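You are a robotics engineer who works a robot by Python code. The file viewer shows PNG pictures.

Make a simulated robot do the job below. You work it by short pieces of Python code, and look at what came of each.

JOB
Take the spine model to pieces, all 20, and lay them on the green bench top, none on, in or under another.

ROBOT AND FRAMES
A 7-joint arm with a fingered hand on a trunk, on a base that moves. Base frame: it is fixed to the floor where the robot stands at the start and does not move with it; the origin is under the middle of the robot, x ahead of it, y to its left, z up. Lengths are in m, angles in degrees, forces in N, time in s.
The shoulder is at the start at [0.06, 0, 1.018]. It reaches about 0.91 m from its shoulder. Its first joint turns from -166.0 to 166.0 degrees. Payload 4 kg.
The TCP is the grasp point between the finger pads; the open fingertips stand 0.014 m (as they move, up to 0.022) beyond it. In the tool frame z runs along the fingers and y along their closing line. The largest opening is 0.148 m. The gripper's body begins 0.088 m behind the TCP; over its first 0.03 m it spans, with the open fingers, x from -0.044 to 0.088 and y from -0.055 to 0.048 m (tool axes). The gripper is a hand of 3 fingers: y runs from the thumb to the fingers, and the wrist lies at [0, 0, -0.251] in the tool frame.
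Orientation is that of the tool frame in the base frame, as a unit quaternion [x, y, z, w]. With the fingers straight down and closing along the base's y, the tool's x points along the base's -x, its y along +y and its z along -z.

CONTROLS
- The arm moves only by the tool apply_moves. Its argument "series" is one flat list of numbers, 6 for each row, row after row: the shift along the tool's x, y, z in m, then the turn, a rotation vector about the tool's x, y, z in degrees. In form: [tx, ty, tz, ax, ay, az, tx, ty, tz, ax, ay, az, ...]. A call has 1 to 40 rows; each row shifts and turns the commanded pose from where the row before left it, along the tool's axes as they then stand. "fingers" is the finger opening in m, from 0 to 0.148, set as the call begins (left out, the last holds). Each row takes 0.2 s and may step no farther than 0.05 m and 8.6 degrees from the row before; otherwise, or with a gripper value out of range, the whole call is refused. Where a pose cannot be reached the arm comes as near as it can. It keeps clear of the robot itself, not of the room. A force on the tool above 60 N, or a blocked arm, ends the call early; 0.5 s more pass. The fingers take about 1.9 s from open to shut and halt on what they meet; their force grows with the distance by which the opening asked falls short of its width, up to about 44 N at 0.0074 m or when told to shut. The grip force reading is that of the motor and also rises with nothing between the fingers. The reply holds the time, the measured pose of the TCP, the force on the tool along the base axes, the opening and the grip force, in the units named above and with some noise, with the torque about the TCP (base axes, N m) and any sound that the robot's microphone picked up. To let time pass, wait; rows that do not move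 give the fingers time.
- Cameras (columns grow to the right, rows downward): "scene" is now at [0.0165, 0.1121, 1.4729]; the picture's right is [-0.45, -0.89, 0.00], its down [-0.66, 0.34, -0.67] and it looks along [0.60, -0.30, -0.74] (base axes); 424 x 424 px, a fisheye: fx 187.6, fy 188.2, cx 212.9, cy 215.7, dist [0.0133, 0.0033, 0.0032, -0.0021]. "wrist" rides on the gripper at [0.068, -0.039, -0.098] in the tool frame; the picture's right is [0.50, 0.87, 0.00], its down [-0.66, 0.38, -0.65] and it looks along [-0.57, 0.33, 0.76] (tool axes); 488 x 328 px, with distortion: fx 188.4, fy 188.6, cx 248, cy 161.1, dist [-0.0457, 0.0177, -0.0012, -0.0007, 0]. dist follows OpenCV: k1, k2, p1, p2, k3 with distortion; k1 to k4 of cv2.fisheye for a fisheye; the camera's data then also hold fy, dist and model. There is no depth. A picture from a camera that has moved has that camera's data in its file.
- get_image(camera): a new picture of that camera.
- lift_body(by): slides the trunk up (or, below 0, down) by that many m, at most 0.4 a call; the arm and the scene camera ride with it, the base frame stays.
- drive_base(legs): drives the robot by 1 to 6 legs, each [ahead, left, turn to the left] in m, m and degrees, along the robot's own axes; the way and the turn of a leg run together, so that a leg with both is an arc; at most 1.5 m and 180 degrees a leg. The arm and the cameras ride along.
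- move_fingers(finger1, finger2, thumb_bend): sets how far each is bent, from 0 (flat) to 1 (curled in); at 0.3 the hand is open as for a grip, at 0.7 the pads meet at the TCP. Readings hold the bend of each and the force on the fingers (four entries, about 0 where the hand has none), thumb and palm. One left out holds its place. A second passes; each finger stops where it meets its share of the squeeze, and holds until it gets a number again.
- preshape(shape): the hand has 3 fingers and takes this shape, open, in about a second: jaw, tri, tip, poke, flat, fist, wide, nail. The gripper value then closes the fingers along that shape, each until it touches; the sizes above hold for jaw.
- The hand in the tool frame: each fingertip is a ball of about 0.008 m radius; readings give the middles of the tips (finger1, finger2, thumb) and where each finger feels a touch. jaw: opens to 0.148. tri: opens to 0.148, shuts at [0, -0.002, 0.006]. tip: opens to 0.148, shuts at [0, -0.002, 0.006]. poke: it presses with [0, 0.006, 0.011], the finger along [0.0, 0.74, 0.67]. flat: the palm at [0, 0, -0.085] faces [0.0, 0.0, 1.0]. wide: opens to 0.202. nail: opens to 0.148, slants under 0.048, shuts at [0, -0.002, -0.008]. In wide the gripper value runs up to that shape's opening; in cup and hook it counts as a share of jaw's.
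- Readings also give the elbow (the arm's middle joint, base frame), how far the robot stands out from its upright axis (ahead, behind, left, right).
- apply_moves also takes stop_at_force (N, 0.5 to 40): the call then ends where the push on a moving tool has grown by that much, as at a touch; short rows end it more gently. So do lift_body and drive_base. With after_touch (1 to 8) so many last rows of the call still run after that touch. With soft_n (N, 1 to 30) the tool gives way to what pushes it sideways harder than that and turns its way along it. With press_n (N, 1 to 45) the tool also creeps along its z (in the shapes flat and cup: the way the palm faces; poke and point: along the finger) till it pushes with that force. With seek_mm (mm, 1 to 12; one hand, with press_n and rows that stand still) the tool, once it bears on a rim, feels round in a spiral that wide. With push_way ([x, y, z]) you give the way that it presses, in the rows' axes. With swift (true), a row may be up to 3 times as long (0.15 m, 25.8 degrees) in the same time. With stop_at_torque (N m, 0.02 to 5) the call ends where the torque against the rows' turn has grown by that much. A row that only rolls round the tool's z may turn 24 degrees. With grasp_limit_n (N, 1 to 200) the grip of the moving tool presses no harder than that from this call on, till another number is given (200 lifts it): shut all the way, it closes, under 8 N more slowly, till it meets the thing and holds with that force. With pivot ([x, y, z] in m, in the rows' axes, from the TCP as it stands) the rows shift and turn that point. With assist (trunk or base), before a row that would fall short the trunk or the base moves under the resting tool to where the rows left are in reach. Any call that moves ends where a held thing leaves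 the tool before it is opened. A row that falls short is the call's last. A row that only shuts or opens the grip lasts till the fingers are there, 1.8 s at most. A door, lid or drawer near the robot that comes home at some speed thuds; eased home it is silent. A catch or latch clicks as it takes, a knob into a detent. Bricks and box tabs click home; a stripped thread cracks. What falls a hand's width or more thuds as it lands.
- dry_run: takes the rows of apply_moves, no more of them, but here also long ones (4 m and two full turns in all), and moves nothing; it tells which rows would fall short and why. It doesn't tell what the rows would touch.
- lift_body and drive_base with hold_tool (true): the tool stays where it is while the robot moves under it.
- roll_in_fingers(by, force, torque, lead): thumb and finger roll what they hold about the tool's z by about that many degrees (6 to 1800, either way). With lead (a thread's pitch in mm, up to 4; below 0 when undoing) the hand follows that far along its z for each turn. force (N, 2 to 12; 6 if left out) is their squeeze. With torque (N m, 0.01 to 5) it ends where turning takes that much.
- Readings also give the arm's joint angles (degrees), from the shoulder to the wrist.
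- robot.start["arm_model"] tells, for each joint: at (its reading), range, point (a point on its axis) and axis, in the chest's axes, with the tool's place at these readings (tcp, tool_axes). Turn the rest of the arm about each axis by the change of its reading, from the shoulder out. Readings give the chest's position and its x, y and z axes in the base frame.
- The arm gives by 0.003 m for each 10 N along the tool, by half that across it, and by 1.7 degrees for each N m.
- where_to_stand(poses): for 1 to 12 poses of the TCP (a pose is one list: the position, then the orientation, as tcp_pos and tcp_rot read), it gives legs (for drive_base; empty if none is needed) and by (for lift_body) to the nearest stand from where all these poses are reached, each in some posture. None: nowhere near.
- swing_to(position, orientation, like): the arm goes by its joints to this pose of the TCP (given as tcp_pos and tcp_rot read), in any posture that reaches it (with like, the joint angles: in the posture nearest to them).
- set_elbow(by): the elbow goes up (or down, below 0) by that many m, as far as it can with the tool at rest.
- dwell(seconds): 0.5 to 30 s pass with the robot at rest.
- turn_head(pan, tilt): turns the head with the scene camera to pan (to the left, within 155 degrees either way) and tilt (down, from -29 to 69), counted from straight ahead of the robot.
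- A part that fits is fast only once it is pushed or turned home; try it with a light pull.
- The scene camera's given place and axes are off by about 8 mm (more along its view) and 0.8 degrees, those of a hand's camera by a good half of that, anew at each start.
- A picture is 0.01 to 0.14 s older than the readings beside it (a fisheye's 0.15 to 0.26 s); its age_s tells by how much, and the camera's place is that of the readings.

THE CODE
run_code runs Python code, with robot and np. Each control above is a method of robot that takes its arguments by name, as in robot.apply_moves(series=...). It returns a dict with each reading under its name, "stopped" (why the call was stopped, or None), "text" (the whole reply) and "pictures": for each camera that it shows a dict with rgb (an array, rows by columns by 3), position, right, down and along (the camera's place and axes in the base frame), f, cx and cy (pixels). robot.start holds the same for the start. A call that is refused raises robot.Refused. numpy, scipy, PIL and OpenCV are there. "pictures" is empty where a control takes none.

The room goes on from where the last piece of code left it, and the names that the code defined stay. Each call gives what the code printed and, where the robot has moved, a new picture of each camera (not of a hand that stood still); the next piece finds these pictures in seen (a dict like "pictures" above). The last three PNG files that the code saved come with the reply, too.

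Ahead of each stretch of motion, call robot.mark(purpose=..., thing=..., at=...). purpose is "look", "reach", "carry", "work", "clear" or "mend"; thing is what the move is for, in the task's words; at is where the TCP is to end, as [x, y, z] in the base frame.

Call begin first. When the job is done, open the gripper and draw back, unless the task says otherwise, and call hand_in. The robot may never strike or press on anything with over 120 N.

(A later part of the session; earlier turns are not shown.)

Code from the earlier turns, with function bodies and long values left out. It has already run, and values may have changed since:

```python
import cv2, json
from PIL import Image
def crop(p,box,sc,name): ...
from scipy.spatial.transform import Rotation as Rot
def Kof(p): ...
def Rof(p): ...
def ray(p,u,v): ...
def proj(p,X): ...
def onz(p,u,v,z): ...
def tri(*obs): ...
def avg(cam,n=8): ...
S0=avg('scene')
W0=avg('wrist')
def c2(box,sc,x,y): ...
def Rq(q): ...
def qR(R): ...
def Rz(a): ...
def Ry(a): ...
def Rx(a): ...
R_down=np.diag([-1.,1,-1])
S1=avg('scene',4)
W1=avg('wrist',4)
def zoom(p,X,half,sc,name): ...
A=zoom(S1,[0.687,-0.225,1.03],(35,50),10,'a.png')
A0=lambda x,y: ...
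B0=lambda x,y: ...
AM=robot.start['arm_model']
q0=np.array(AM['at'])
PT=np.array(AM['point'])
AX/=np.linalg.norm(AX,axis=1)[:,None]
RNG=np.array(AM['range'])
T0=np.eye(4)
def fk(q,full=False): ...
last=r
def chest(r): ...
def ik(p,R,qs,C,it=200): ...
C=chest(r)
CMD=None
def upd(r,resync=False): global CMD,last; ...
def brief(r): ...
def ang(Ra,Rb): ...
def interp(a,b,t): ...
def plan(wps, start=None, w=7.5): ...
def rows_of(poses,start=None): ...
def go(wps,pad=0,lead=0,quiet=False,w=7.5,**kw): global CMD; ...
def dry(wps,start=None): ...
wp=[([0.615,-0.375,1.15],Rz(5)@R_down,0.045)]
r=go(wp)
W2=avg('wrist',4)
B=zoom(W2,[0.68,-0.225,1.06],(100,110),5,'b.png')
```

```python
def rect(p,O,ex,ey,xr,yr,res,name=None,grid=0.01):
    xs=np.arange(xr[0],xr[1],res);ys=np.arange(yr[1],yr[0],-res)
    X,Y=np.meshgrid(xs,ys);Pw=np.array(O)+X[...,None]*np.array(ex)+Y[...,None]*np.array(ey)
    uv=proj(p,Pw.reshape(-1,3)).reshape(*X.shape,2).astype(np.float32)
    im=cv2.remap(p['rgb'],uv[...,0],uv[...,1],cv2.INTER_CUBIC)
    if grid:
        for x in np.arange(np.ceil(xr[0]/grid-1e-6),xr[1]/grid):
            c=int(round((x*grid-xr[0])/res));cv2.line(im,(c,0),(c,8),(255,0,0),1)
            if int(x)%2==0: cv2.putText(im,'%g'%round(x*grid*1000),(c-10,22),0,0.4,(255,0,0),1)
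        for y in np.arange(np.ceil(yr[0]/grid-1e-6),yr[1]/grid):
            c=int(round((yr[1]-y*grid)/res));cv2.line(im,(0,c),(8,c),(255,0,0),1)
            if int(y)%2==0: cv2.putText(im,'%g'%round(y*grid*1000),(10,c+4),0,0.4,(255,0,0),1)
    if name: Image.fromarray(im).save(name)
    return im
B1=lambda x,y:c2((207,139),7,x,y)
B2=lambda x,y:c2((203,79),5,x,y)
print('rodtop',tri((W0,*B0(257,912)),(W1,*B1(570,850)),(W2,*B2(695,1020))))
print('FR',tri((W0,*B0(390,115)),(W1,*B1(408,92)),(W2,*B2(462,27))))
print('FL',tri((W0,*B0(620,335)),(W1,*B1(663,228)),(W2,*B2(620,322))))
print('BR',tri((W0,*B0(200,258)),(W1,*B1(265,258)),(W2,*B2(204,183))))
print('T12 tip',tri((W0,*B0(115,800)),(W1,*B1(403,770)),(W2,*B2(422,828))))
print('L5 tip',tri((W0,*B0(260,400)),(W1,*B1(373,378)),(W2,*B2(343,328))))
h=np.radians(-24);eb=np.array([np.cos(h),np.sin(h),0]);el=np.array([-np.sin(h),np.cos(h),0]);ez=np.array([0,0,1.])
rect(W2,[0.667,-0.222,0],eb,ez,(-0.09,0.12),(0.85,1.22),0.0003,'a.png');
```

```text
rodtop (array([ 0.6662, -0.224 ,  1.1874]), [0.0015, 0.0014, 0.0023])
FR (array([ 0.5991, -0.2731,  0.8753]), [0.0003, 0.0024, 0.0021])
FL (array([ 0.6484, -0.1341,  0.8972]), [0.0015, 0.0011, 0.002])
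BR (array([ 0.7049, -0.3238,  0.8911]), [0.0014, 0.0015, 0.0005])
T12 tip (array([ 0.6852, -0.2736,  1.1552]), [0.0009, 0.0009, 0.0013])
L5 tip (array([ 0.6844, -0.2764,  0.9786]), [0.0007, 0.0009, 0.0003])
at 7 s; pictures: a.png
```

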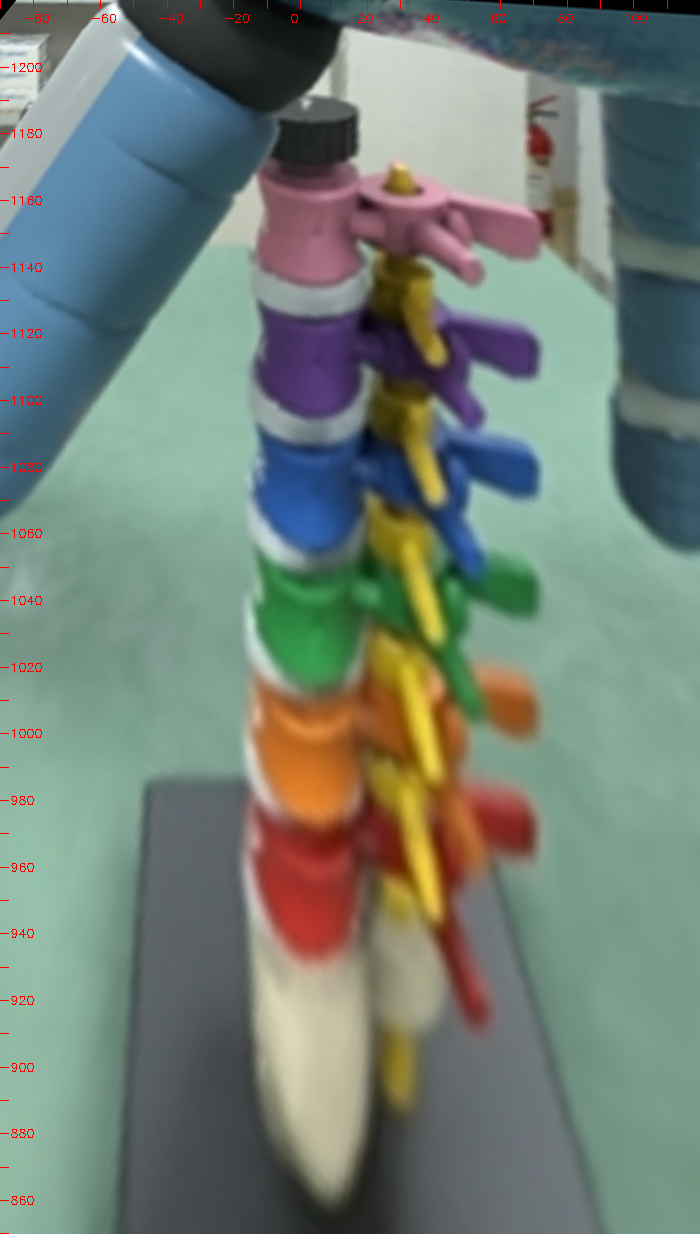

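```python
robot.mark(purpose="reach",thing="nut on top of the spine model",at=[0.667,-0.223,1.19])
r=upd(robot.preshape(shape='tip'));print(r['fingertips'],r['bend'])
Rv=Rz(6)@R_down
wp=[([0.625,-0.335,1.226],Rv,0.04,0.04),([0.667,-0.223,1.226],Rv,0.04)]
dry(wp)
r=go(wp,fingers=0.052);print(r['fingertips'])
W3=avg('wrist',4);S3=avg('scene',4)
B3=zoom(W3,[0.675,-0.225,1.14],(100,100),5,'b.png')
A3=zoom(S3,[0.675,-0.225,1.17],(50,60),8,'a.png')
```

```text
[[0.0712, 0.0411, 0.0054], [-0.0713, 0.0407, 0.006], [0.0, -0.0821, 0.0064]] [0.3, 0.3, 0.3]
6 every row is in reach
fingertips at the last pose, as now bent (base frame): [[0.593, -0.191, 1.221], [0.734, -0.176, 1.221], [0.676, -0.306, 1.221]]
t 9.6 stop None p [0.6664, -0.2228, 1.2278] F [-0.2, 0.4, -0.5] T [-0.01, 0.0, 0.02] w 0.0683 g 0.0 bend [0.54, 0.54, 0.49] ff [0.1, 0.0, 0.0, 0.1, 0.0, 0.0] q [11.5, 34.3, 26.7, 50.2, -15.1, 98.3, -108.2]
  > ["joints allow a turn about the tool's z of: [300.0, -70.0]"]
  err mm [-0.6  0.2  1.8] deg 0.3 rows 6
[[0.0313, 0.019, 0.0057], [-0.0325, 0.018, 0.0065], [0.0005, -0.0467, 0.0059]]
b.png origin 141 7 scale 5
a.png origin 116 120 scale 8
at 10 s; pictures: scene, wrist, b.png, a.png
```

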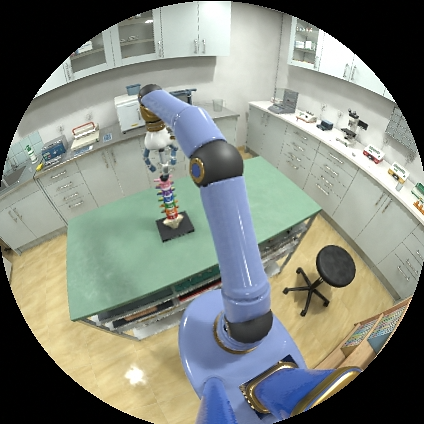

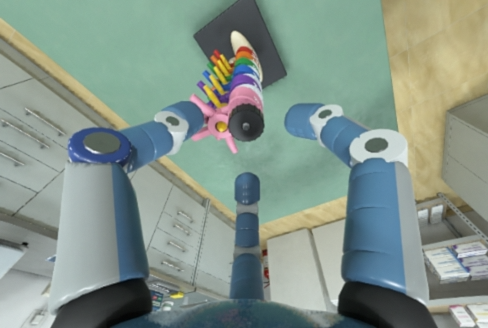

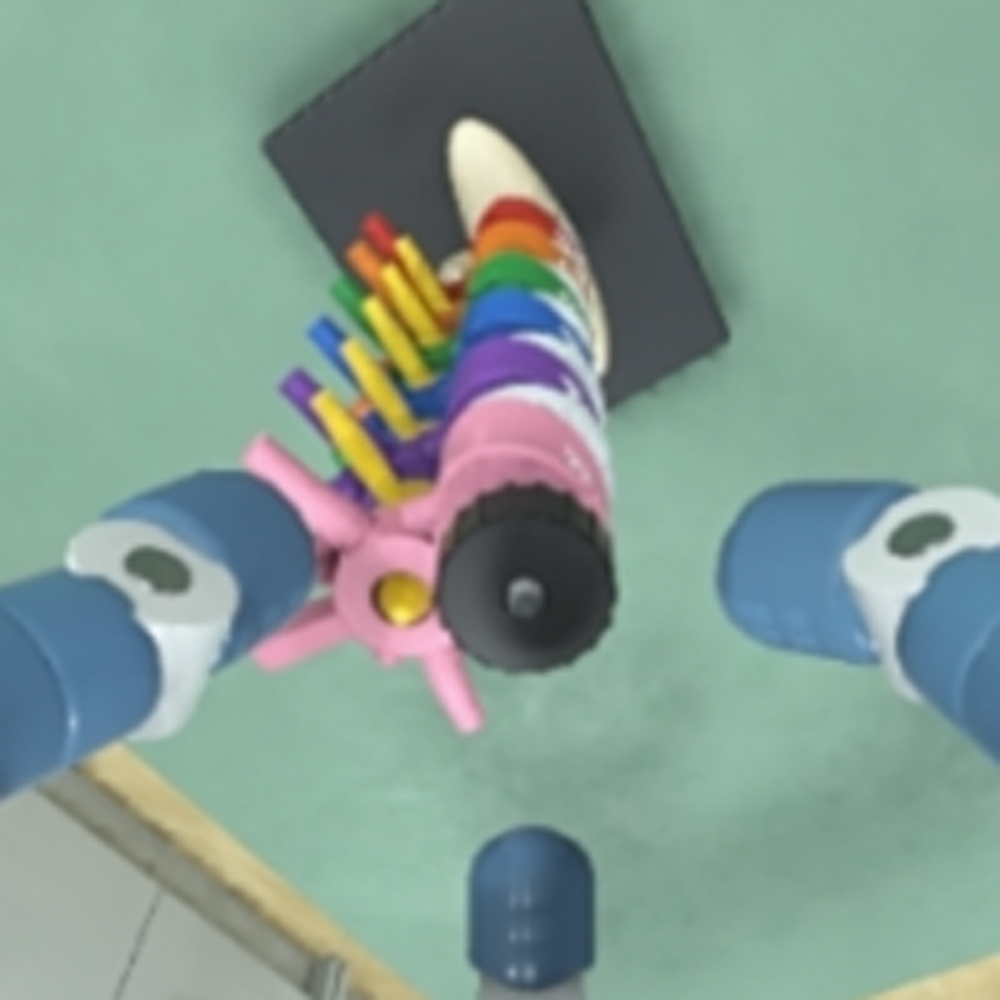

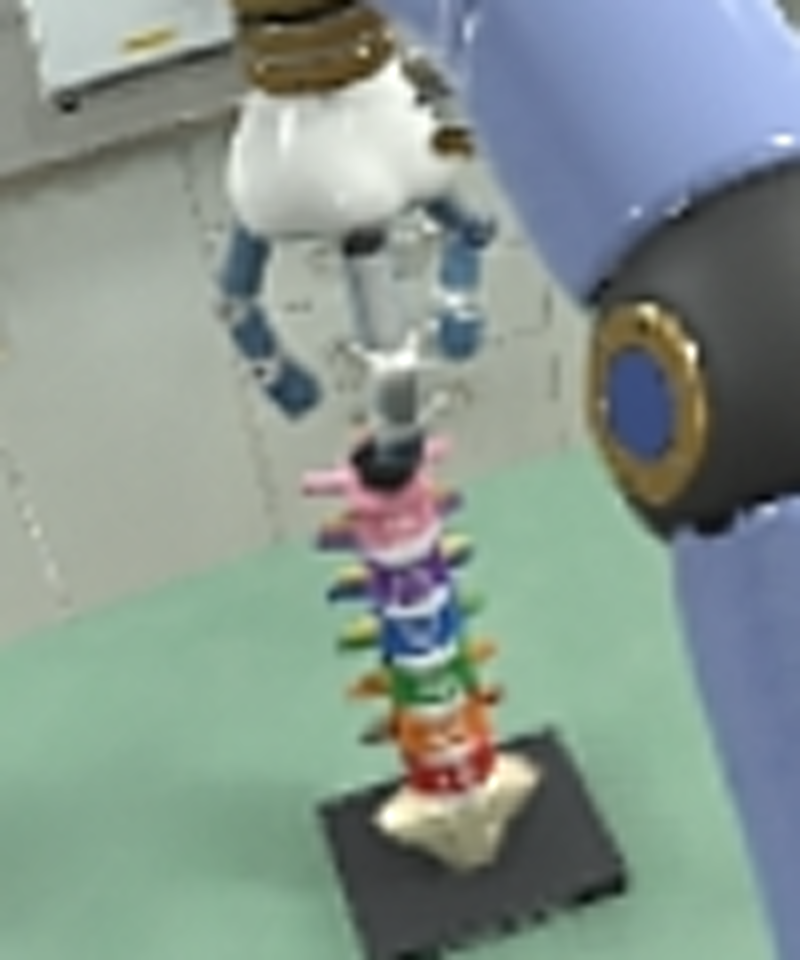

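```python
g=robot.get_image(camera='wrist');print(g.keys())
def toolcam(p):
    q=dict(p);q['position']=np.array([0.068,-0.039,-0.098])
    return q
# exact mount from data
def mount(p,r):
    R=Rq(r['tcp_rot']);return R.T@(p['position']-np.array(r['tcp_pos'])),Rof(p)@R
print(mount(W0,robot.start));print(mount(W3,last))
mp,mR=mount(W0,robot.start)
def tcam(p):
    q=dict(p);q['position']=mp;q['right'],q['down'],q['along']=mR;return q
def draw(p,box,sc,pts,name,rad=None,cam=None):
    x0,y0,x1,y1=box;c=cv2.resize(p['rgb'][y0:y1,x0:x1],None,fx=sc,fy=sc,interpolation=cv2.INTER_CUBIC);cam=cam or p
    for X in pts:
        X=np.array(X,float);f=lambda P:((proj(cam,P)-[x0,y0]+.5)*sc-.5)
        u=f(X)[0];cv2.circle(c,(int(u[0]),int(u[1])),2,(255,0,0),-1)
        if rad:
            d=X-cam['position'];d/=np.linalg.norm(d);a=np.cross(d,[0.3,0.2,1]);a/=np.linalg.norm(a);b=np.cross(d,a);t=np.linspace(0,6.3,40)[:,None]
            cv2.polylines(c,[f(X+rad*(np.cos(t)*a+np.sin(t)*b)).astype(np.int32)],True,(255,0,0),1)
    Image.fromarray(c).save(name)
tips=lambda r,z=0.006:[[r*.866,r*.5,z],[-r*.866,r*.5,z],[0,-r,z]]
draw(W0,(60,40,440,260),3,tips(0.082),'a.png',0.008,tcam(W0))
draw(W3,(140,70,360,220),5,tips(0.034),'b.png',0.008,tcam(W3))
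print('rodtop',tri((W2,*B2(695,1020)),(W3,*B3(525,600))))
print('cordtop',tri((W2,*B2(535,943)),(W3,*B3(403,603))))
print('T12 tip',tri((W2,*B2(422,828)),(W3,*B3(255,448))))
print('BR',tri((W2,*B2(204,183)),(W3,*B3(263,148))))
print('FL',tri((W2,*B2(620,322)),(W3,*B3(729,343))))
print(W3['position'])
```

```text
dict_keys(['stopped', 'text', 'taken', 'pictures'])
(array([ 0.0687, -0.039 , -0.0982]), array([[ 0.4982,  0.8671, -0.0018],
       [-0.6557,  0.3753, -0.6551],
       [-0.5674,  0.3276,  0.7555]]))
(array([ 0.0698, -0.0399, -0.0972]), array([[ 0.5017,  0.8651,  0.0015],
       [-0.6534,  0.38  , -0.6548],
       [-0.5669,  0.3275,  0.7559]]))
rodtop (array([ 0.6668, -0.2246,  1.1896]), [0.0, 0.0])
cordtop (array([ 0.6909, -0.2367,  1.1702]), [0.0008, 0.0008])
T12 tip (array([ 0.6865, -0.2724,  1.1557]), [0.0003, 0.0003])
BR (array([ 0.7041, -0.3257,  0.895 ]), [0.0009, 0.0009])
FL (array([ 0.6516, -0.1288,  0.8932]), [0.0008, 0.0008])
[ 0.6014 -0.2694  1.3254]
at 10 s; pictures: a.png, b.png
```

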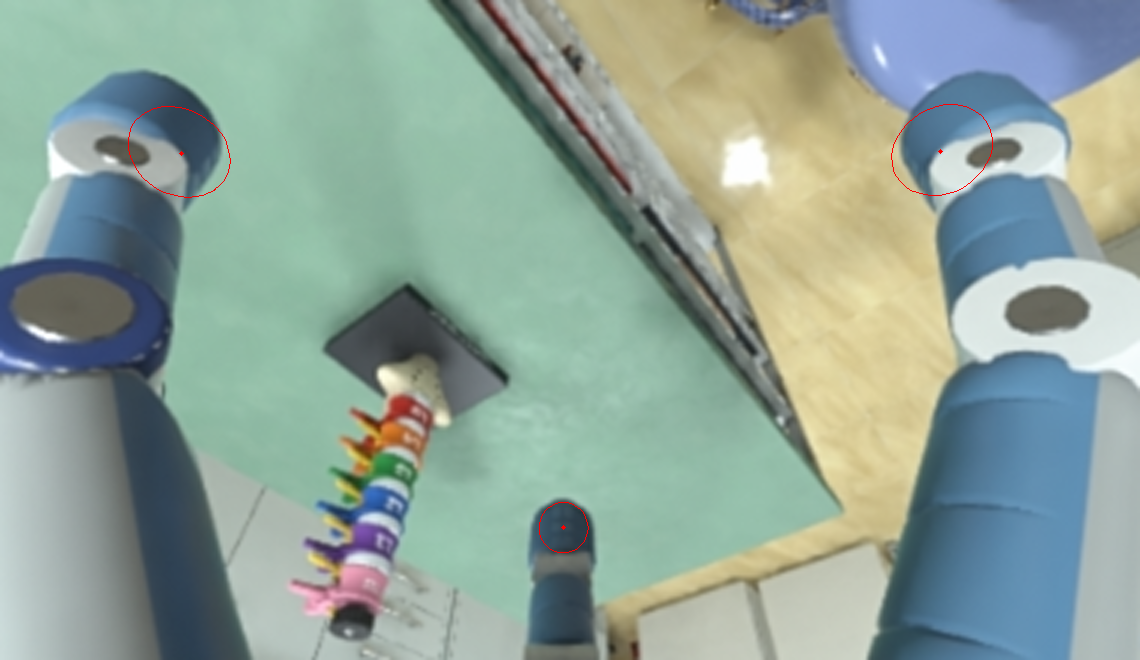

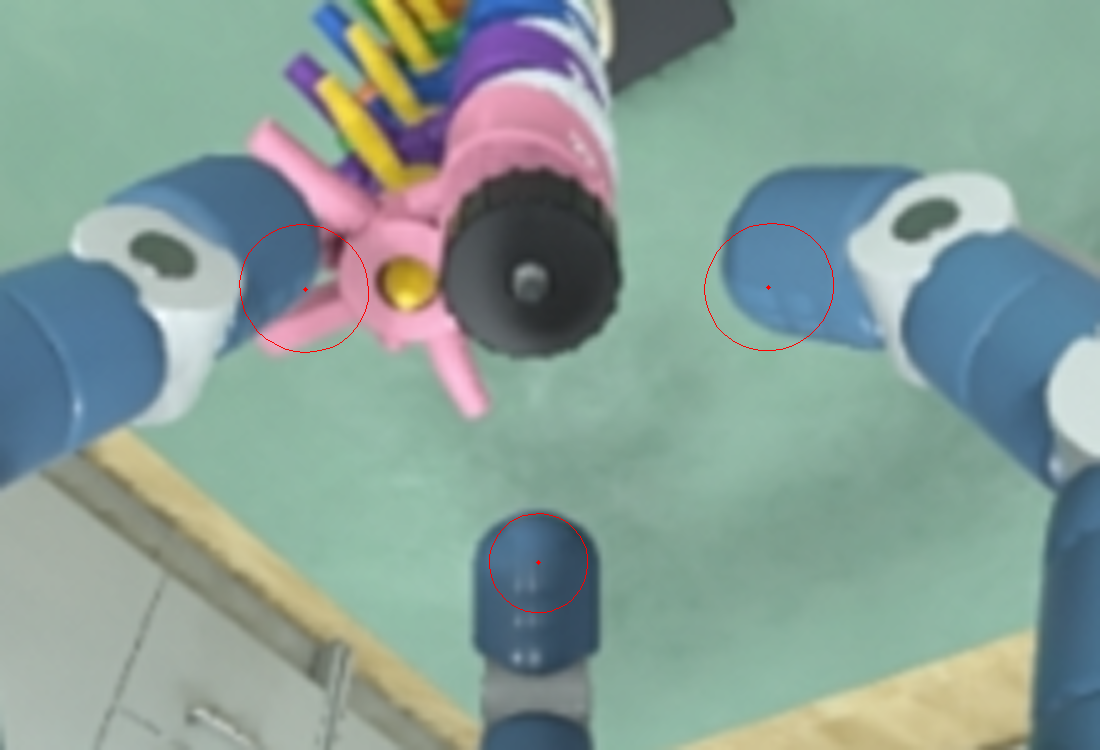

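```python
W4=avg('wrist',4)
draw(W4,(140,70,360,220),5,tips(0.034),'b.png',0.008,tcam(W4))
print(W4['position'],W4['age_s'])
print('rodtop',tri((W2,*B2(695,1020)),(W4,*B3(525,600))))
h=np.radians(-26);eb=np.array([np.cos(h),np.sin(h),0]);el=np.array([-np.sin(h),np.cos(h),0])
a=rect(W4,[0.6668,-0.2246,1.188],eb,el,(-0.03,0.03),(-0.06,0.06),0.00015)
b=rect(W4,[0.6668,-0.2246,1.163],eb,el,(-0.03,0.08),(-0.06,0.06),0.00015)
Image.fromarray(np.hstack([a,b])).save('a.png')
```

```text
[ 0.6014 -0.2694  1.3254] 0.056
rodtop (array([ 0.6668, -0.2246,  1.1896]), [0.0, 0.0])
at 10 s; pictures: b.png, a.png
```

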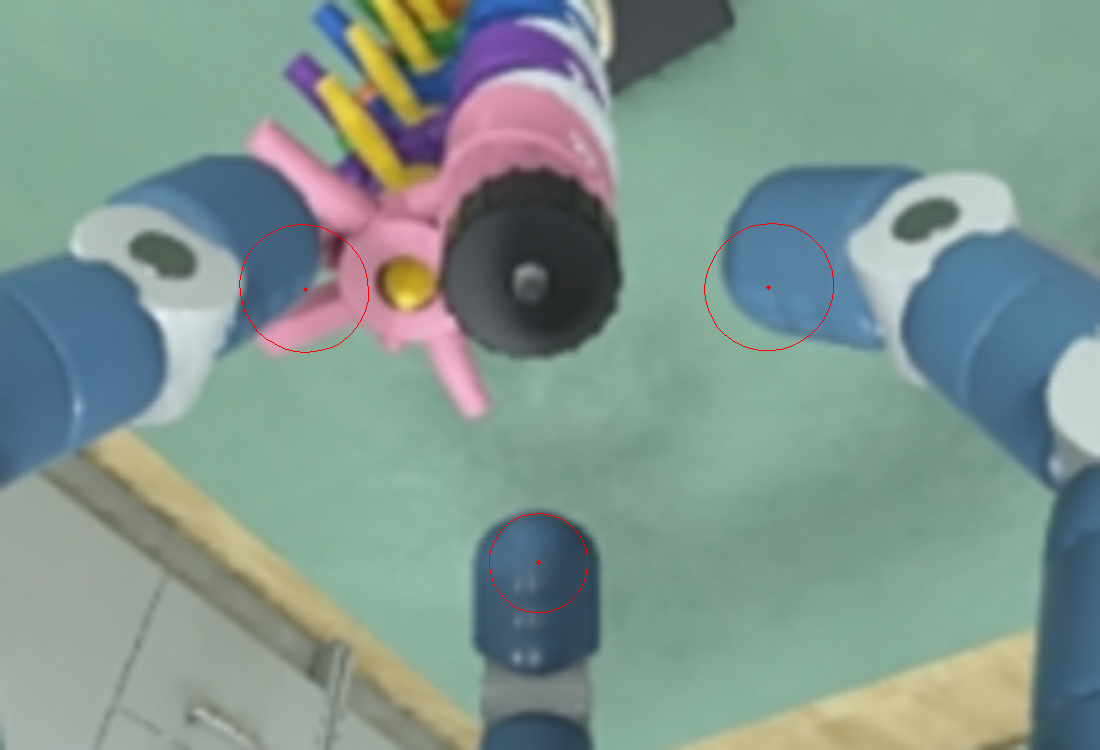

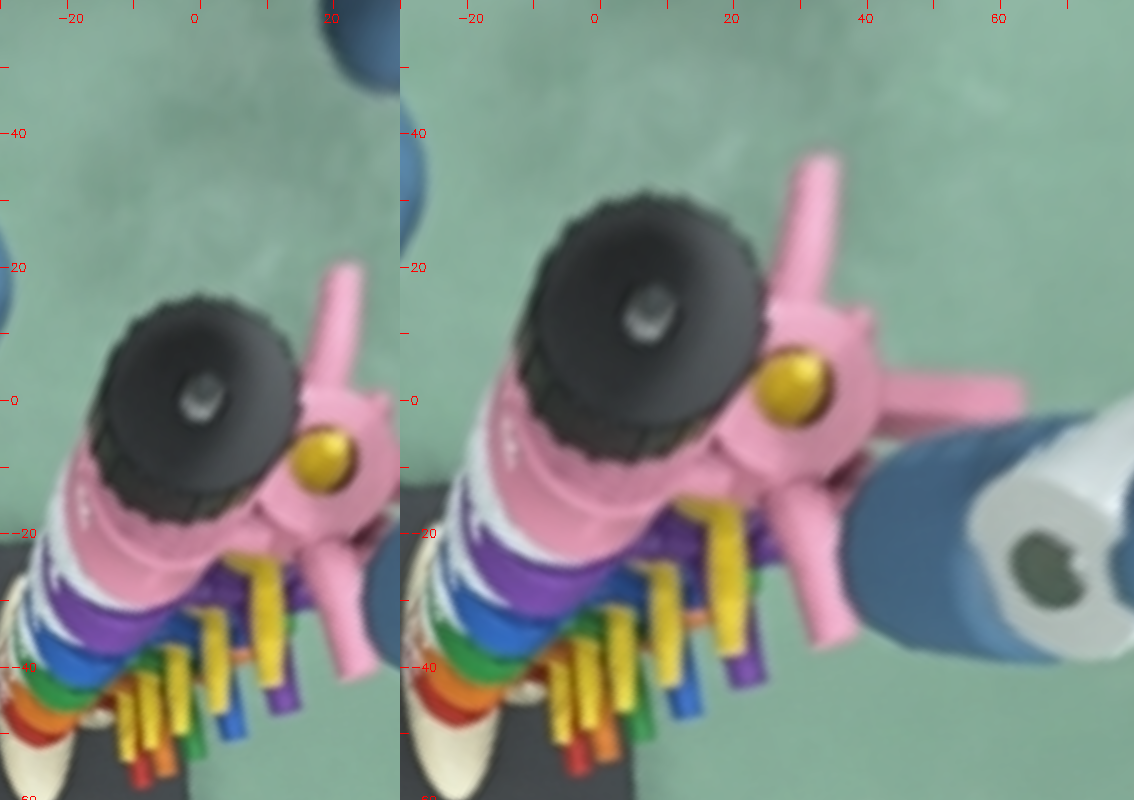

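```python
ROD=np.array([0.6668,-0.2246,0])
r=go([([0.6668,-0.2246,1.1865],Rv,0.02)]);print(r['fingertips'])
W5=avg('wrist',4)
draw(W5,(140,70,360,220),5,r['fingertips'],'b.png',0.008,tcam(W5))
```

```text
t 10.9 stop None p [0.6674, -0.2254, 1.1863] F [-0.4, -0.6, -0.7] T [0.0, 0.02, 0.0] w 0.0511 g 0.1 bend [0.56, 0.56, 0.56] ff [0.0, 0.0, 0.0, 0.0, 0.0, 0.0] q [13.5, 33.1, 26.7, 59.7, -14.4, 90.1, -107.7]
  > ["joints allow a turn about the tool's z of: [300.0, -70.0]"]
  err mm [ 0.6 -0.8 -0.2] deg 0.28 rows 3
[[0.0287, 0.0169, 0.0068], [-0.0288, 0.0168, 0.0065], [-0.0002, -0.0341, 0.0056]]
at 11 s; pictures: scene, wrist, b.png
```

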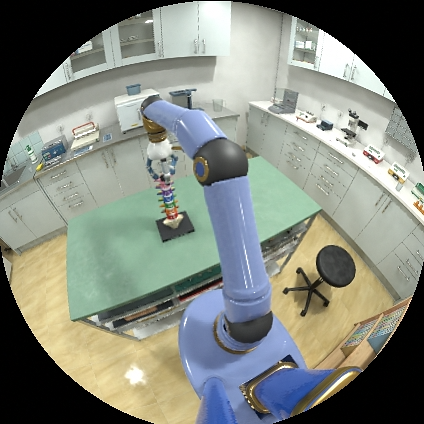

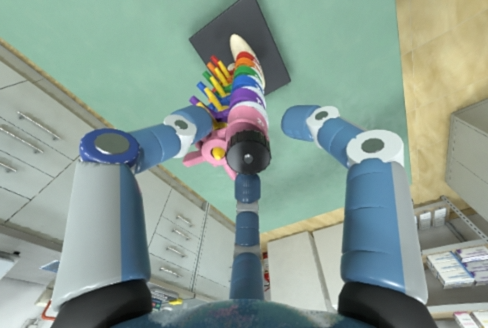

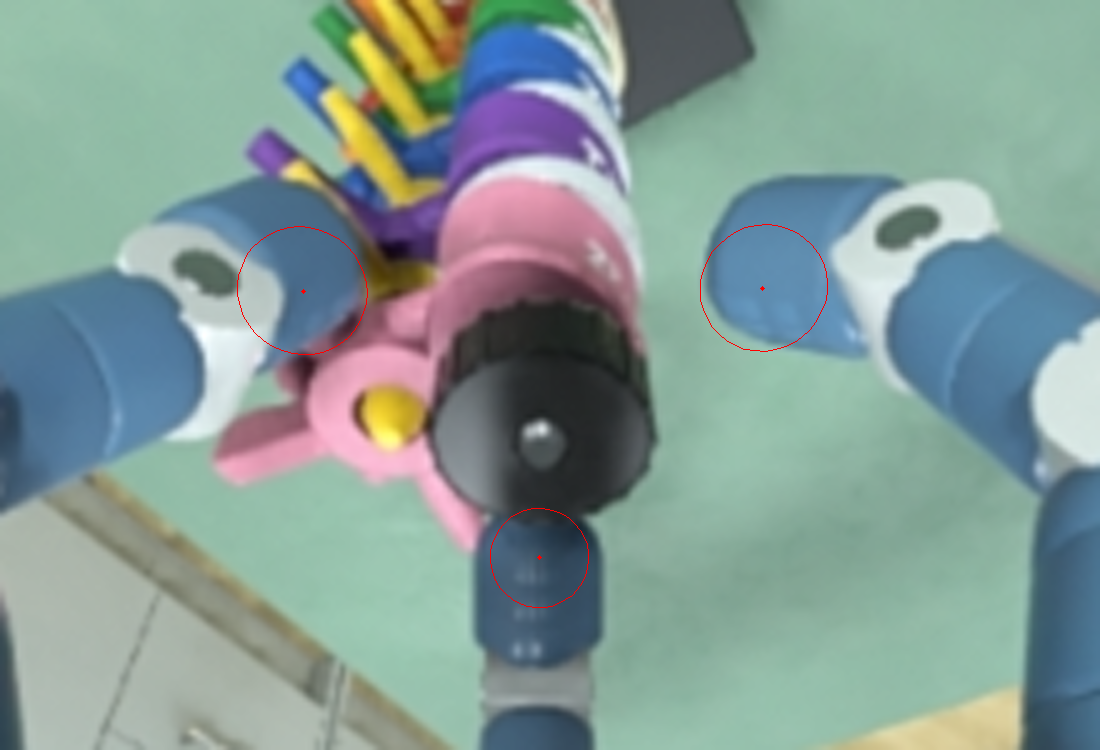

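```python
print(tri((W2,*B2(695,1020)),(W4,*B3(525,600)),(W5,*c2((140,70),5,543,440))))
robot.mark(purpose="work",thing="unscrew the nut of the spine model",at=[0.667,-0.2246,1.19])
r=upd(robot.apply_moves(series=[0]*6,fingers=0.0,grasp_limit_n=5));brief(r);print(r['text'])
W6=avg('wrist',2)
draw(W6,(140,70,360,220),5,r['fingertips'],'b.png',0.008,tcam(W6))
```

```text
(array([ 0.6664, -0.225 ,  1.1895]), [0.0003, 0.0006, 0.0008])
t 12.6 stop None p [0.6671, -0.2253, 1.1864] F [-0.3, 0.7, -0.3] T [0.0, 0.01, 0.0] w 0.0234 g 4.5 bend [0.64, 0.6, 0.65] ff [4.3, 4.0, 0.0, 0.0, 3.2, 0.0] q [13.5, 33.1, 26.7, 59.8, -14.4, 90.1, -107.7]
  > ['mean force: [0.15, 0.1, 0.27]', 'touch: [[0.0099, 0.0072, 0.0066], [-0.0161, 0.0099, 0.0061], [-0.001, -0.0113, 0.0063]]', "joints allow a turn about the tool's z of: [300.0, -70.0]"]
time_s: 12.6
tcp_pos: [0.6671, -0.2253, 1.1864]
tcp_rot: [-0.051, 0.999, 0.0, -0.001]
wrist_force: [-0.3, 0.7, -0.3]
mean force: [0.15, 0.1, 0.27]
wrist_torque: [0.0, 0.01, 0.0]
gripper_width: 0.0234
grasp_force: 4.5
shape: tip
bend: [0.64, 0.6, 0.65]
finger forces: [4.3, 4.0, 0.0, 0.0, 3.2, 0.0]
fingertips: [[0.0163, 0.009, 0.0063], [-0.0216, 0.0132, 0.0065], [-0.0007, -0.0181, 0.0055]]
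touch: [[0.0099, 0.0072, 0.0066], [-0.0161, 0.0099, 0.0061], [-0.001, -0.0113, 0.0063]]
joint angles: [13.5, 33.1, 26.7, 59.8, -14.4, 90.1, -107.7]
elbow: [0.3512, -0.1499, 1.4014]
joints allow a turn about the tool's z of: [300.0, -70.0]
trunk travel left (down, up): [-0.573, 0.017]
robot x, y, heading: [0.1119, -0.0184, -21.4]
stands out: [0.639, 0.346, 0.305, 0.311]
chest position: [0.1133, -0.0213, 1.1372]
chest axes: [[0.9324, -0.3614, -0.0001], [0.3614, 0.9324, -0.0001], [0.0001, 0.0, 1.0]]
head pan, tilt: [-26.9, 48.0]
at 13 s; pictures: scene, wrist, b.png
```

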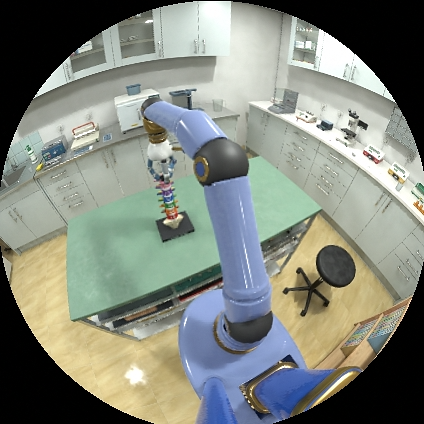

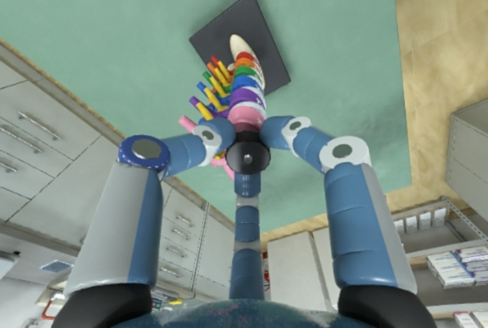

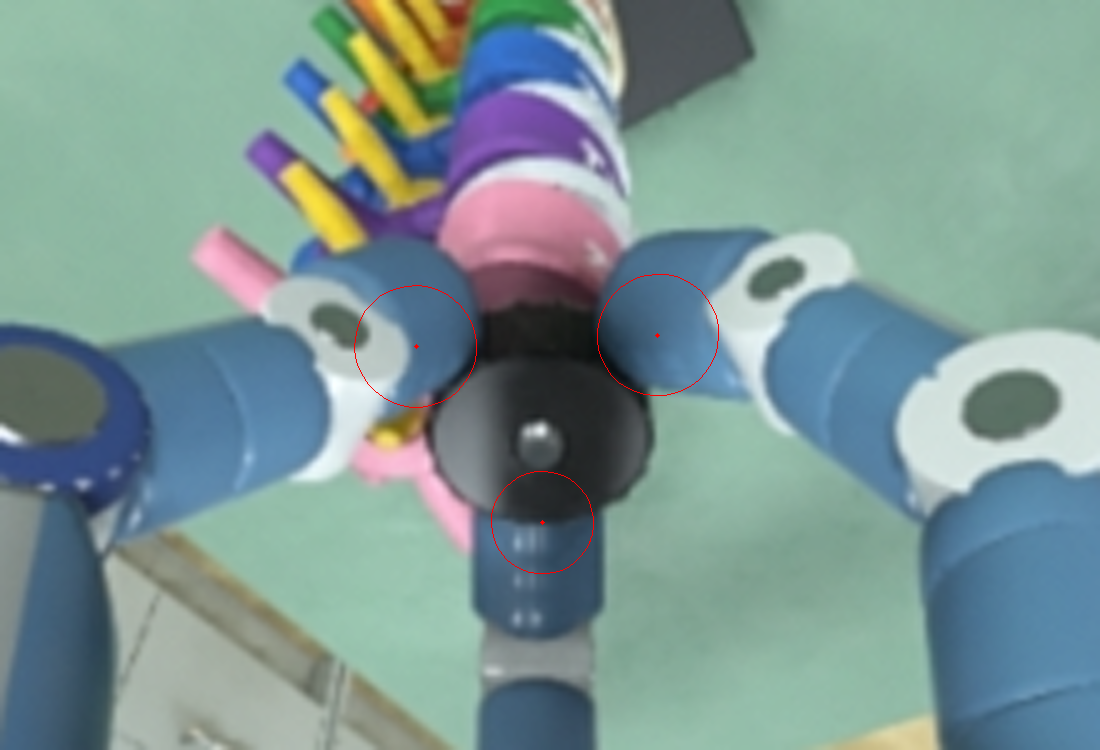

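```python
tipsW={'W0':robot.start['fingertips'],'W5':[[0.0287, 0.0169, 0.0068], [-0.0288, 0.0168, 0.0065], [-0.0002, -0.0341, 0.0056]],'W6':[[0.0163, 0.009, 0.0063], [-0.0216, 0.0132, 0.0065], [-0.0007, -0.0181, 0.0055]]}
def tile(p,c,h=22,sc=9):
    x0=int(c[0]-h);y0=int(c[1]-h);im=cv2.resize(p['rgb'][y0:y0+2*h,x0:x0+2*h],None,fx=sc,fy=sc,interpolation=cv2.INTER_CUBIC)
    for k in range(0,2*h):
        if (x0+k)%5==0: cv2.line(im,(int((k+.5)*sc),0),(int((k+.5)*sc),6),(255,0,0));cv2.putText(im,str(x0+k),(int((k+.5)*sc)-12,18),0,0.35,(255,0,0))
        if (y0+k)%5==0: cv2.line(im,(0,int((k+.5)*sc)),(6,int((k+.5)*sc)),(255,0,0));cv2.putText(im,str(y0+k),(8,int((k+.5)*sc)+4),0,0.35,(255,0,0))
    return im
rows=[]
for nm,p in [('W0',W0),('W5',W5),('W6',W6)]:
    rows.append(np.hstack([tile(p,proj(tcam(p),t)[0]) for t in tipsW[nm]]))
Image.fromarray(np.vstack(rows)).save('a.png')
```

```text
at 13 s; pictures: a.png
```

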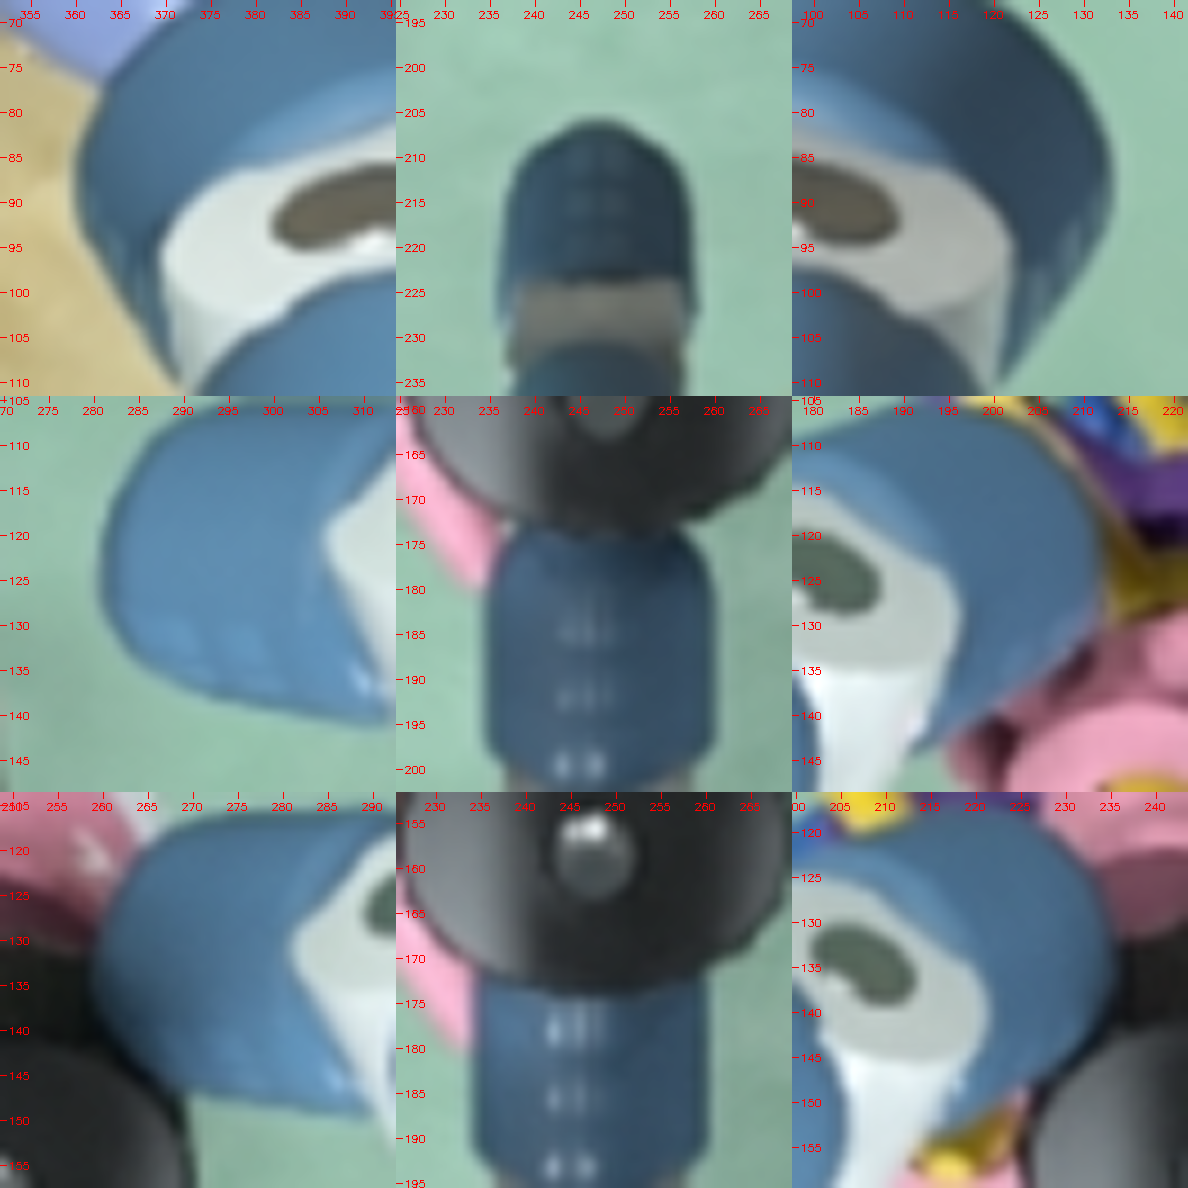

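```python
def circ(P):
    P=np.array(P)[:,:2];A=2*(P[1:]-P[0]);b=(P[1:]**2).sum(1)-(P[0]**2).sum();c=np.linalg.solve(A,b);return c,np.linalg.norm(P[0]-c)
c,rr=circ(last['fingertips']);ROD=np.array(last['tcp_pos'])+Rq(last['tcp_rot'])@[c[0],c[1],0];print(c,rr,ROD)
r=go([([ROD[0],ROD[1],1.1845],Rv,0.005)],lead=1,fingers=0.038)
r=upd(robot.roll_in_fingers(by=-360,force=6,torque=0.35,lead=-1.5),True);print(r['text'])
W7=avg('wrist',2)
draw(W7,(140,70,360,220),5,r['fingertips'],'b.png',0.008,tcam(W7))
```

```text
[-0.0036  0.0026] 0.02089761310926436 [ 0.6704 -0.2224  1.1864]
t 14.2 stop None p [0.6722, -0.2235, 1.1846] F [-0.1, 0.9, -0.1] T [-0.01, 0.03, -0.02] w 0.0383 g 0.0 bend [0.6, 0.6, 0.6] ff [0.1, 0.0, 0.1, 0.0, 0.1, 0.1] q [12.9, 33.8, 26.7, 59.1, -14.6, 90.2, -107.4]
  > ["joints allow a turn about the tool's z of: [300.0, -70.0]"]
  err mm [ 1.8 -1.1  0.1] deg 0.28 rows 2
time_s: 48.1
tcp_pos: [0.6693, -0.2216, 1.1863]
tcp_rot: [-0.053, 0.999, 0.002, 0.001]
wrist_force: [-0.3, 0.3, 0.4]
mean force: [0.15, 0.14, -0.22]
wrist_torque: [-0.03, 0.0, 0.0]
gripper_width: 0.0334
grasp_force: 0.0
shape: tip
bend: [0.6, 0.6, 0.61]
finger forces: [0.1, 0.0, 0.0, 0.1, 0.1, 0.0]
fingertips: [[0.0212, 0.0127, 0.006], [-0.0223, 0.0132, 0.0069], [0.0004, -0.0248, 0.0066]]
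joint angles: [11.6, 33.0, 23.9, 59.3, -12.5, 90.0, -108.5]
elbow: [0.354, -0.1493, 1.4016]
trunk travel left (down, up): [-0.572, 0.018]
robot x, y, heading: [0.1119, -0.0184, -21.4]
stands out: [0.64, 0.346, 0.305, 0.311]
chest position: [0.1134, -0.0213, 1.1372]
chest axes: [[0.9324, -0.3613, -0.0001], [0.3613, 0.9324, -0.0001], [0.0001, 0.0, 1.0]]
head pan, tilt: [-26.9, 48.0]
fingers rolled: -360.0
strokes: 3
at 48 s; pictures: scene, wrist, b.png
```

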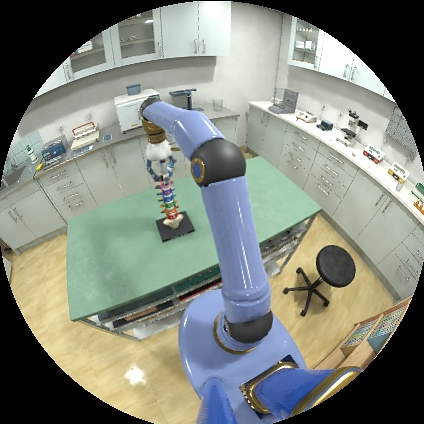

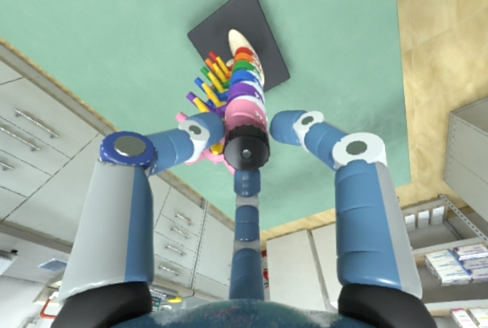

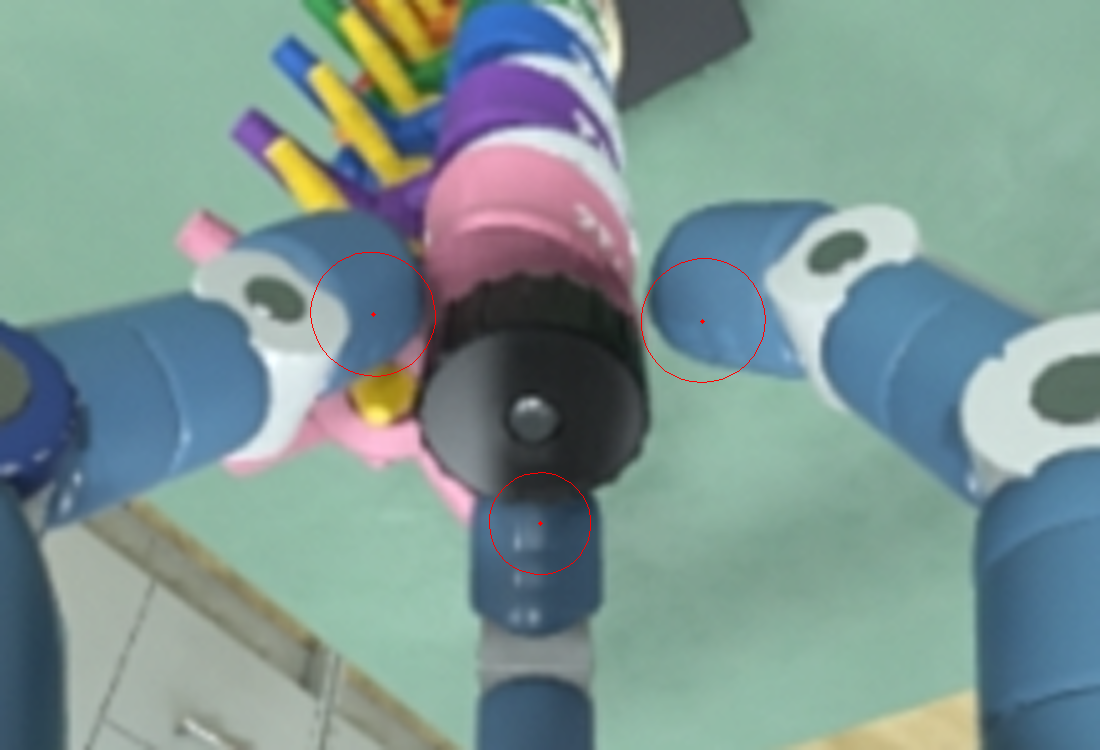

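```python
W7=avg('wrist',6)
def side(p,name=None,zr=(1.12,1.21),xr=(-0.035,0.035),O=None,res=0.00012):
    O=np.array([0.6666,-0.2248,0]) if O is None else O
    d=O-p['position'];d[2]=0;d/=np.linalg.norm(d);ex=np.array([d[1],-d[0],0])
    return rect(p,O,ex,ez,xr,zr,res,name)
Image.fromarray(np.hstack([side(W5),side(W7)])).save('a.png')
print(W5['position'],W7['position'])
```

```text
[ 0.6026 -0.2714  1.2838] [ 0.6055 -0.2684  1.2851]
at 48 s; pictures: a.png
```

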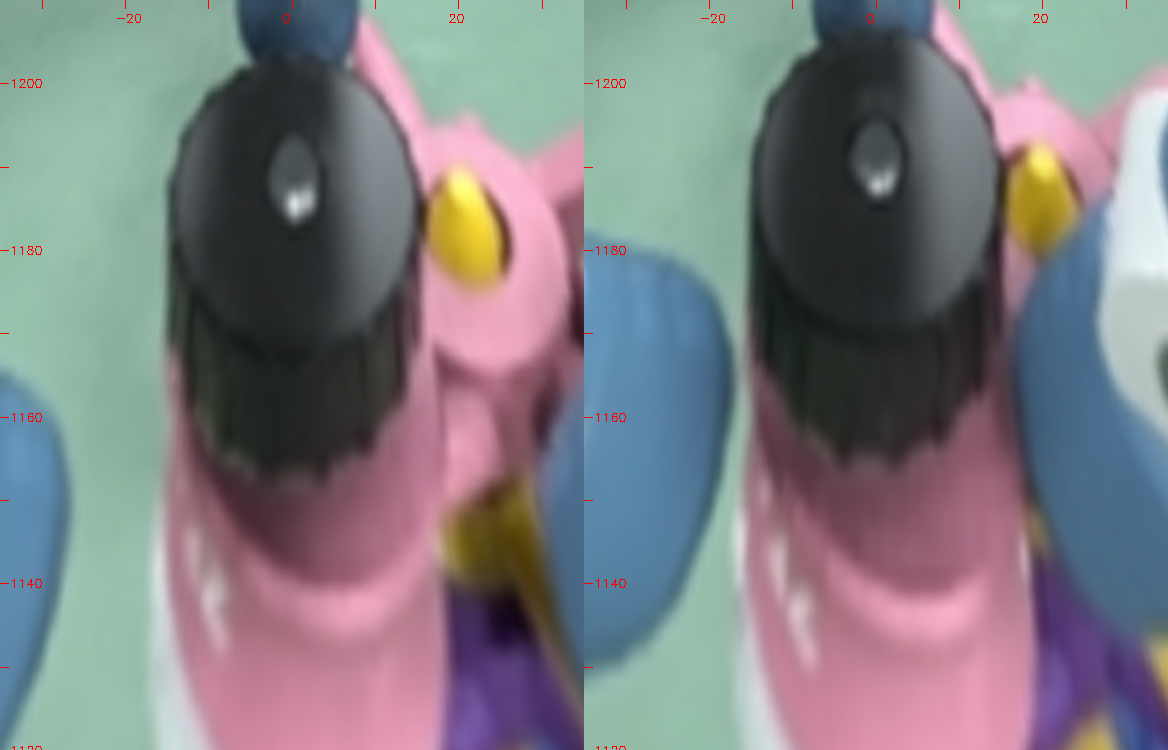

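```python
Image.fromarray(np.vstack([np.hstack([rect(p,[0.6666,-0.2248,0.893],eb,el,(-0.09,0.09),(-0.11,0.11),0.0004) for p in (W4,W5,W7)])])).save('a.png')
a=cv2.resize(W6['rgb'][125:180,220:275],None,fx=10,fy=10,interpolation=cv2.INTER_CUBIC);b=cv2.resize(W7['rgb'][121:176,219:274],None,fx=10,fy=10,interpolation=cv2.INTER_CUBIC)
Image.fromarray((np.clip((np.hstack([a,b])/255.)**0.6,0,1)*255).astype(np.uint8)).save('b.png')
```

```text
at 48 s; pictures: a.png, b.png
```

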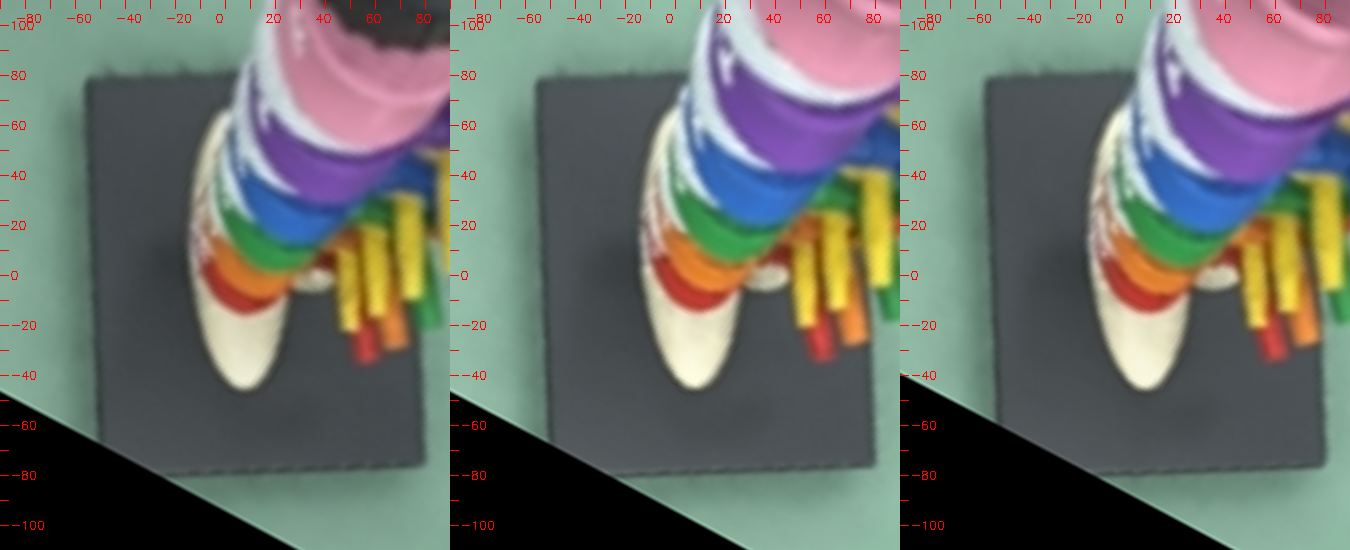

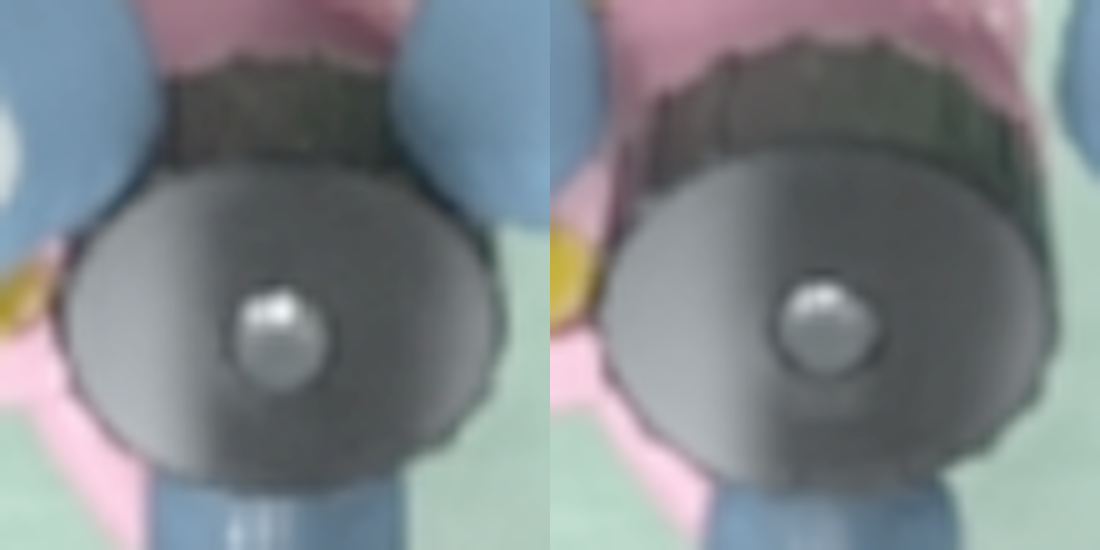

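```python
r=upd(robot.roll_in_fingers(by=-1440,force=6,lead=-1.3),True);print(r['text'])
W8=avg('wrist',4)
draw(W8,(140,70,360,220),5,r['fingertips'],'b.png',0.008,tcam(W8))
Image.fromarray(np.hstack([side(W7),side(W8)])).save('a.png')
```

```text
time_s: 119.1
tcp_pos: [0.6705, -0.2222, 1.1887]
tcp_rot: [-0.478, 0.878, 0.002, -0.003]
wrist_force: [-0.4, -0.4, 0.6]
mean force: [-0.3, -0.03, 0.13]
wrist_torque: [-0.02, -0.01, 0.01]
gripper_width: 0.032
grasp_force: 0.1
shape: tip
bend: [0.6, 0.61, 0.61]
finger forces: [0.0, 0.1, 0.0, 0.0, 0.0, 0.1]
fingertips: [[0.0223, 0.0128, 0.0065], [-0.0204, 0.0136, 0.0064], [0.0004, -0.0248, 0.0066]]
joint angles: [14.3, 34.7, 30.4, 57.5, -16.8, 92.0, -157.4]
elbow: [0.3563, -0.1527, 1.3976]
trunk travel left (down, up): [-0.572, 0.018]
robot x, y, heading: [0.1119, -0.0184, -21.4]
stands out: [0.66, 0.346, 0.305, 0.311]
chest position: [0.1134, -0.0213, 1.1372]
chest axes: [[0.9324, -0.3613, -0.0001], [0.3613, 0.9324, -0.0001], [0.0001, 0.0, 1.0]]
head pan, tilt: [-26.9, 48.0]
fingers rolled: -950.0
strokes: 6
at 119 s; pictures: scene, wrist, b.png, a.png
```

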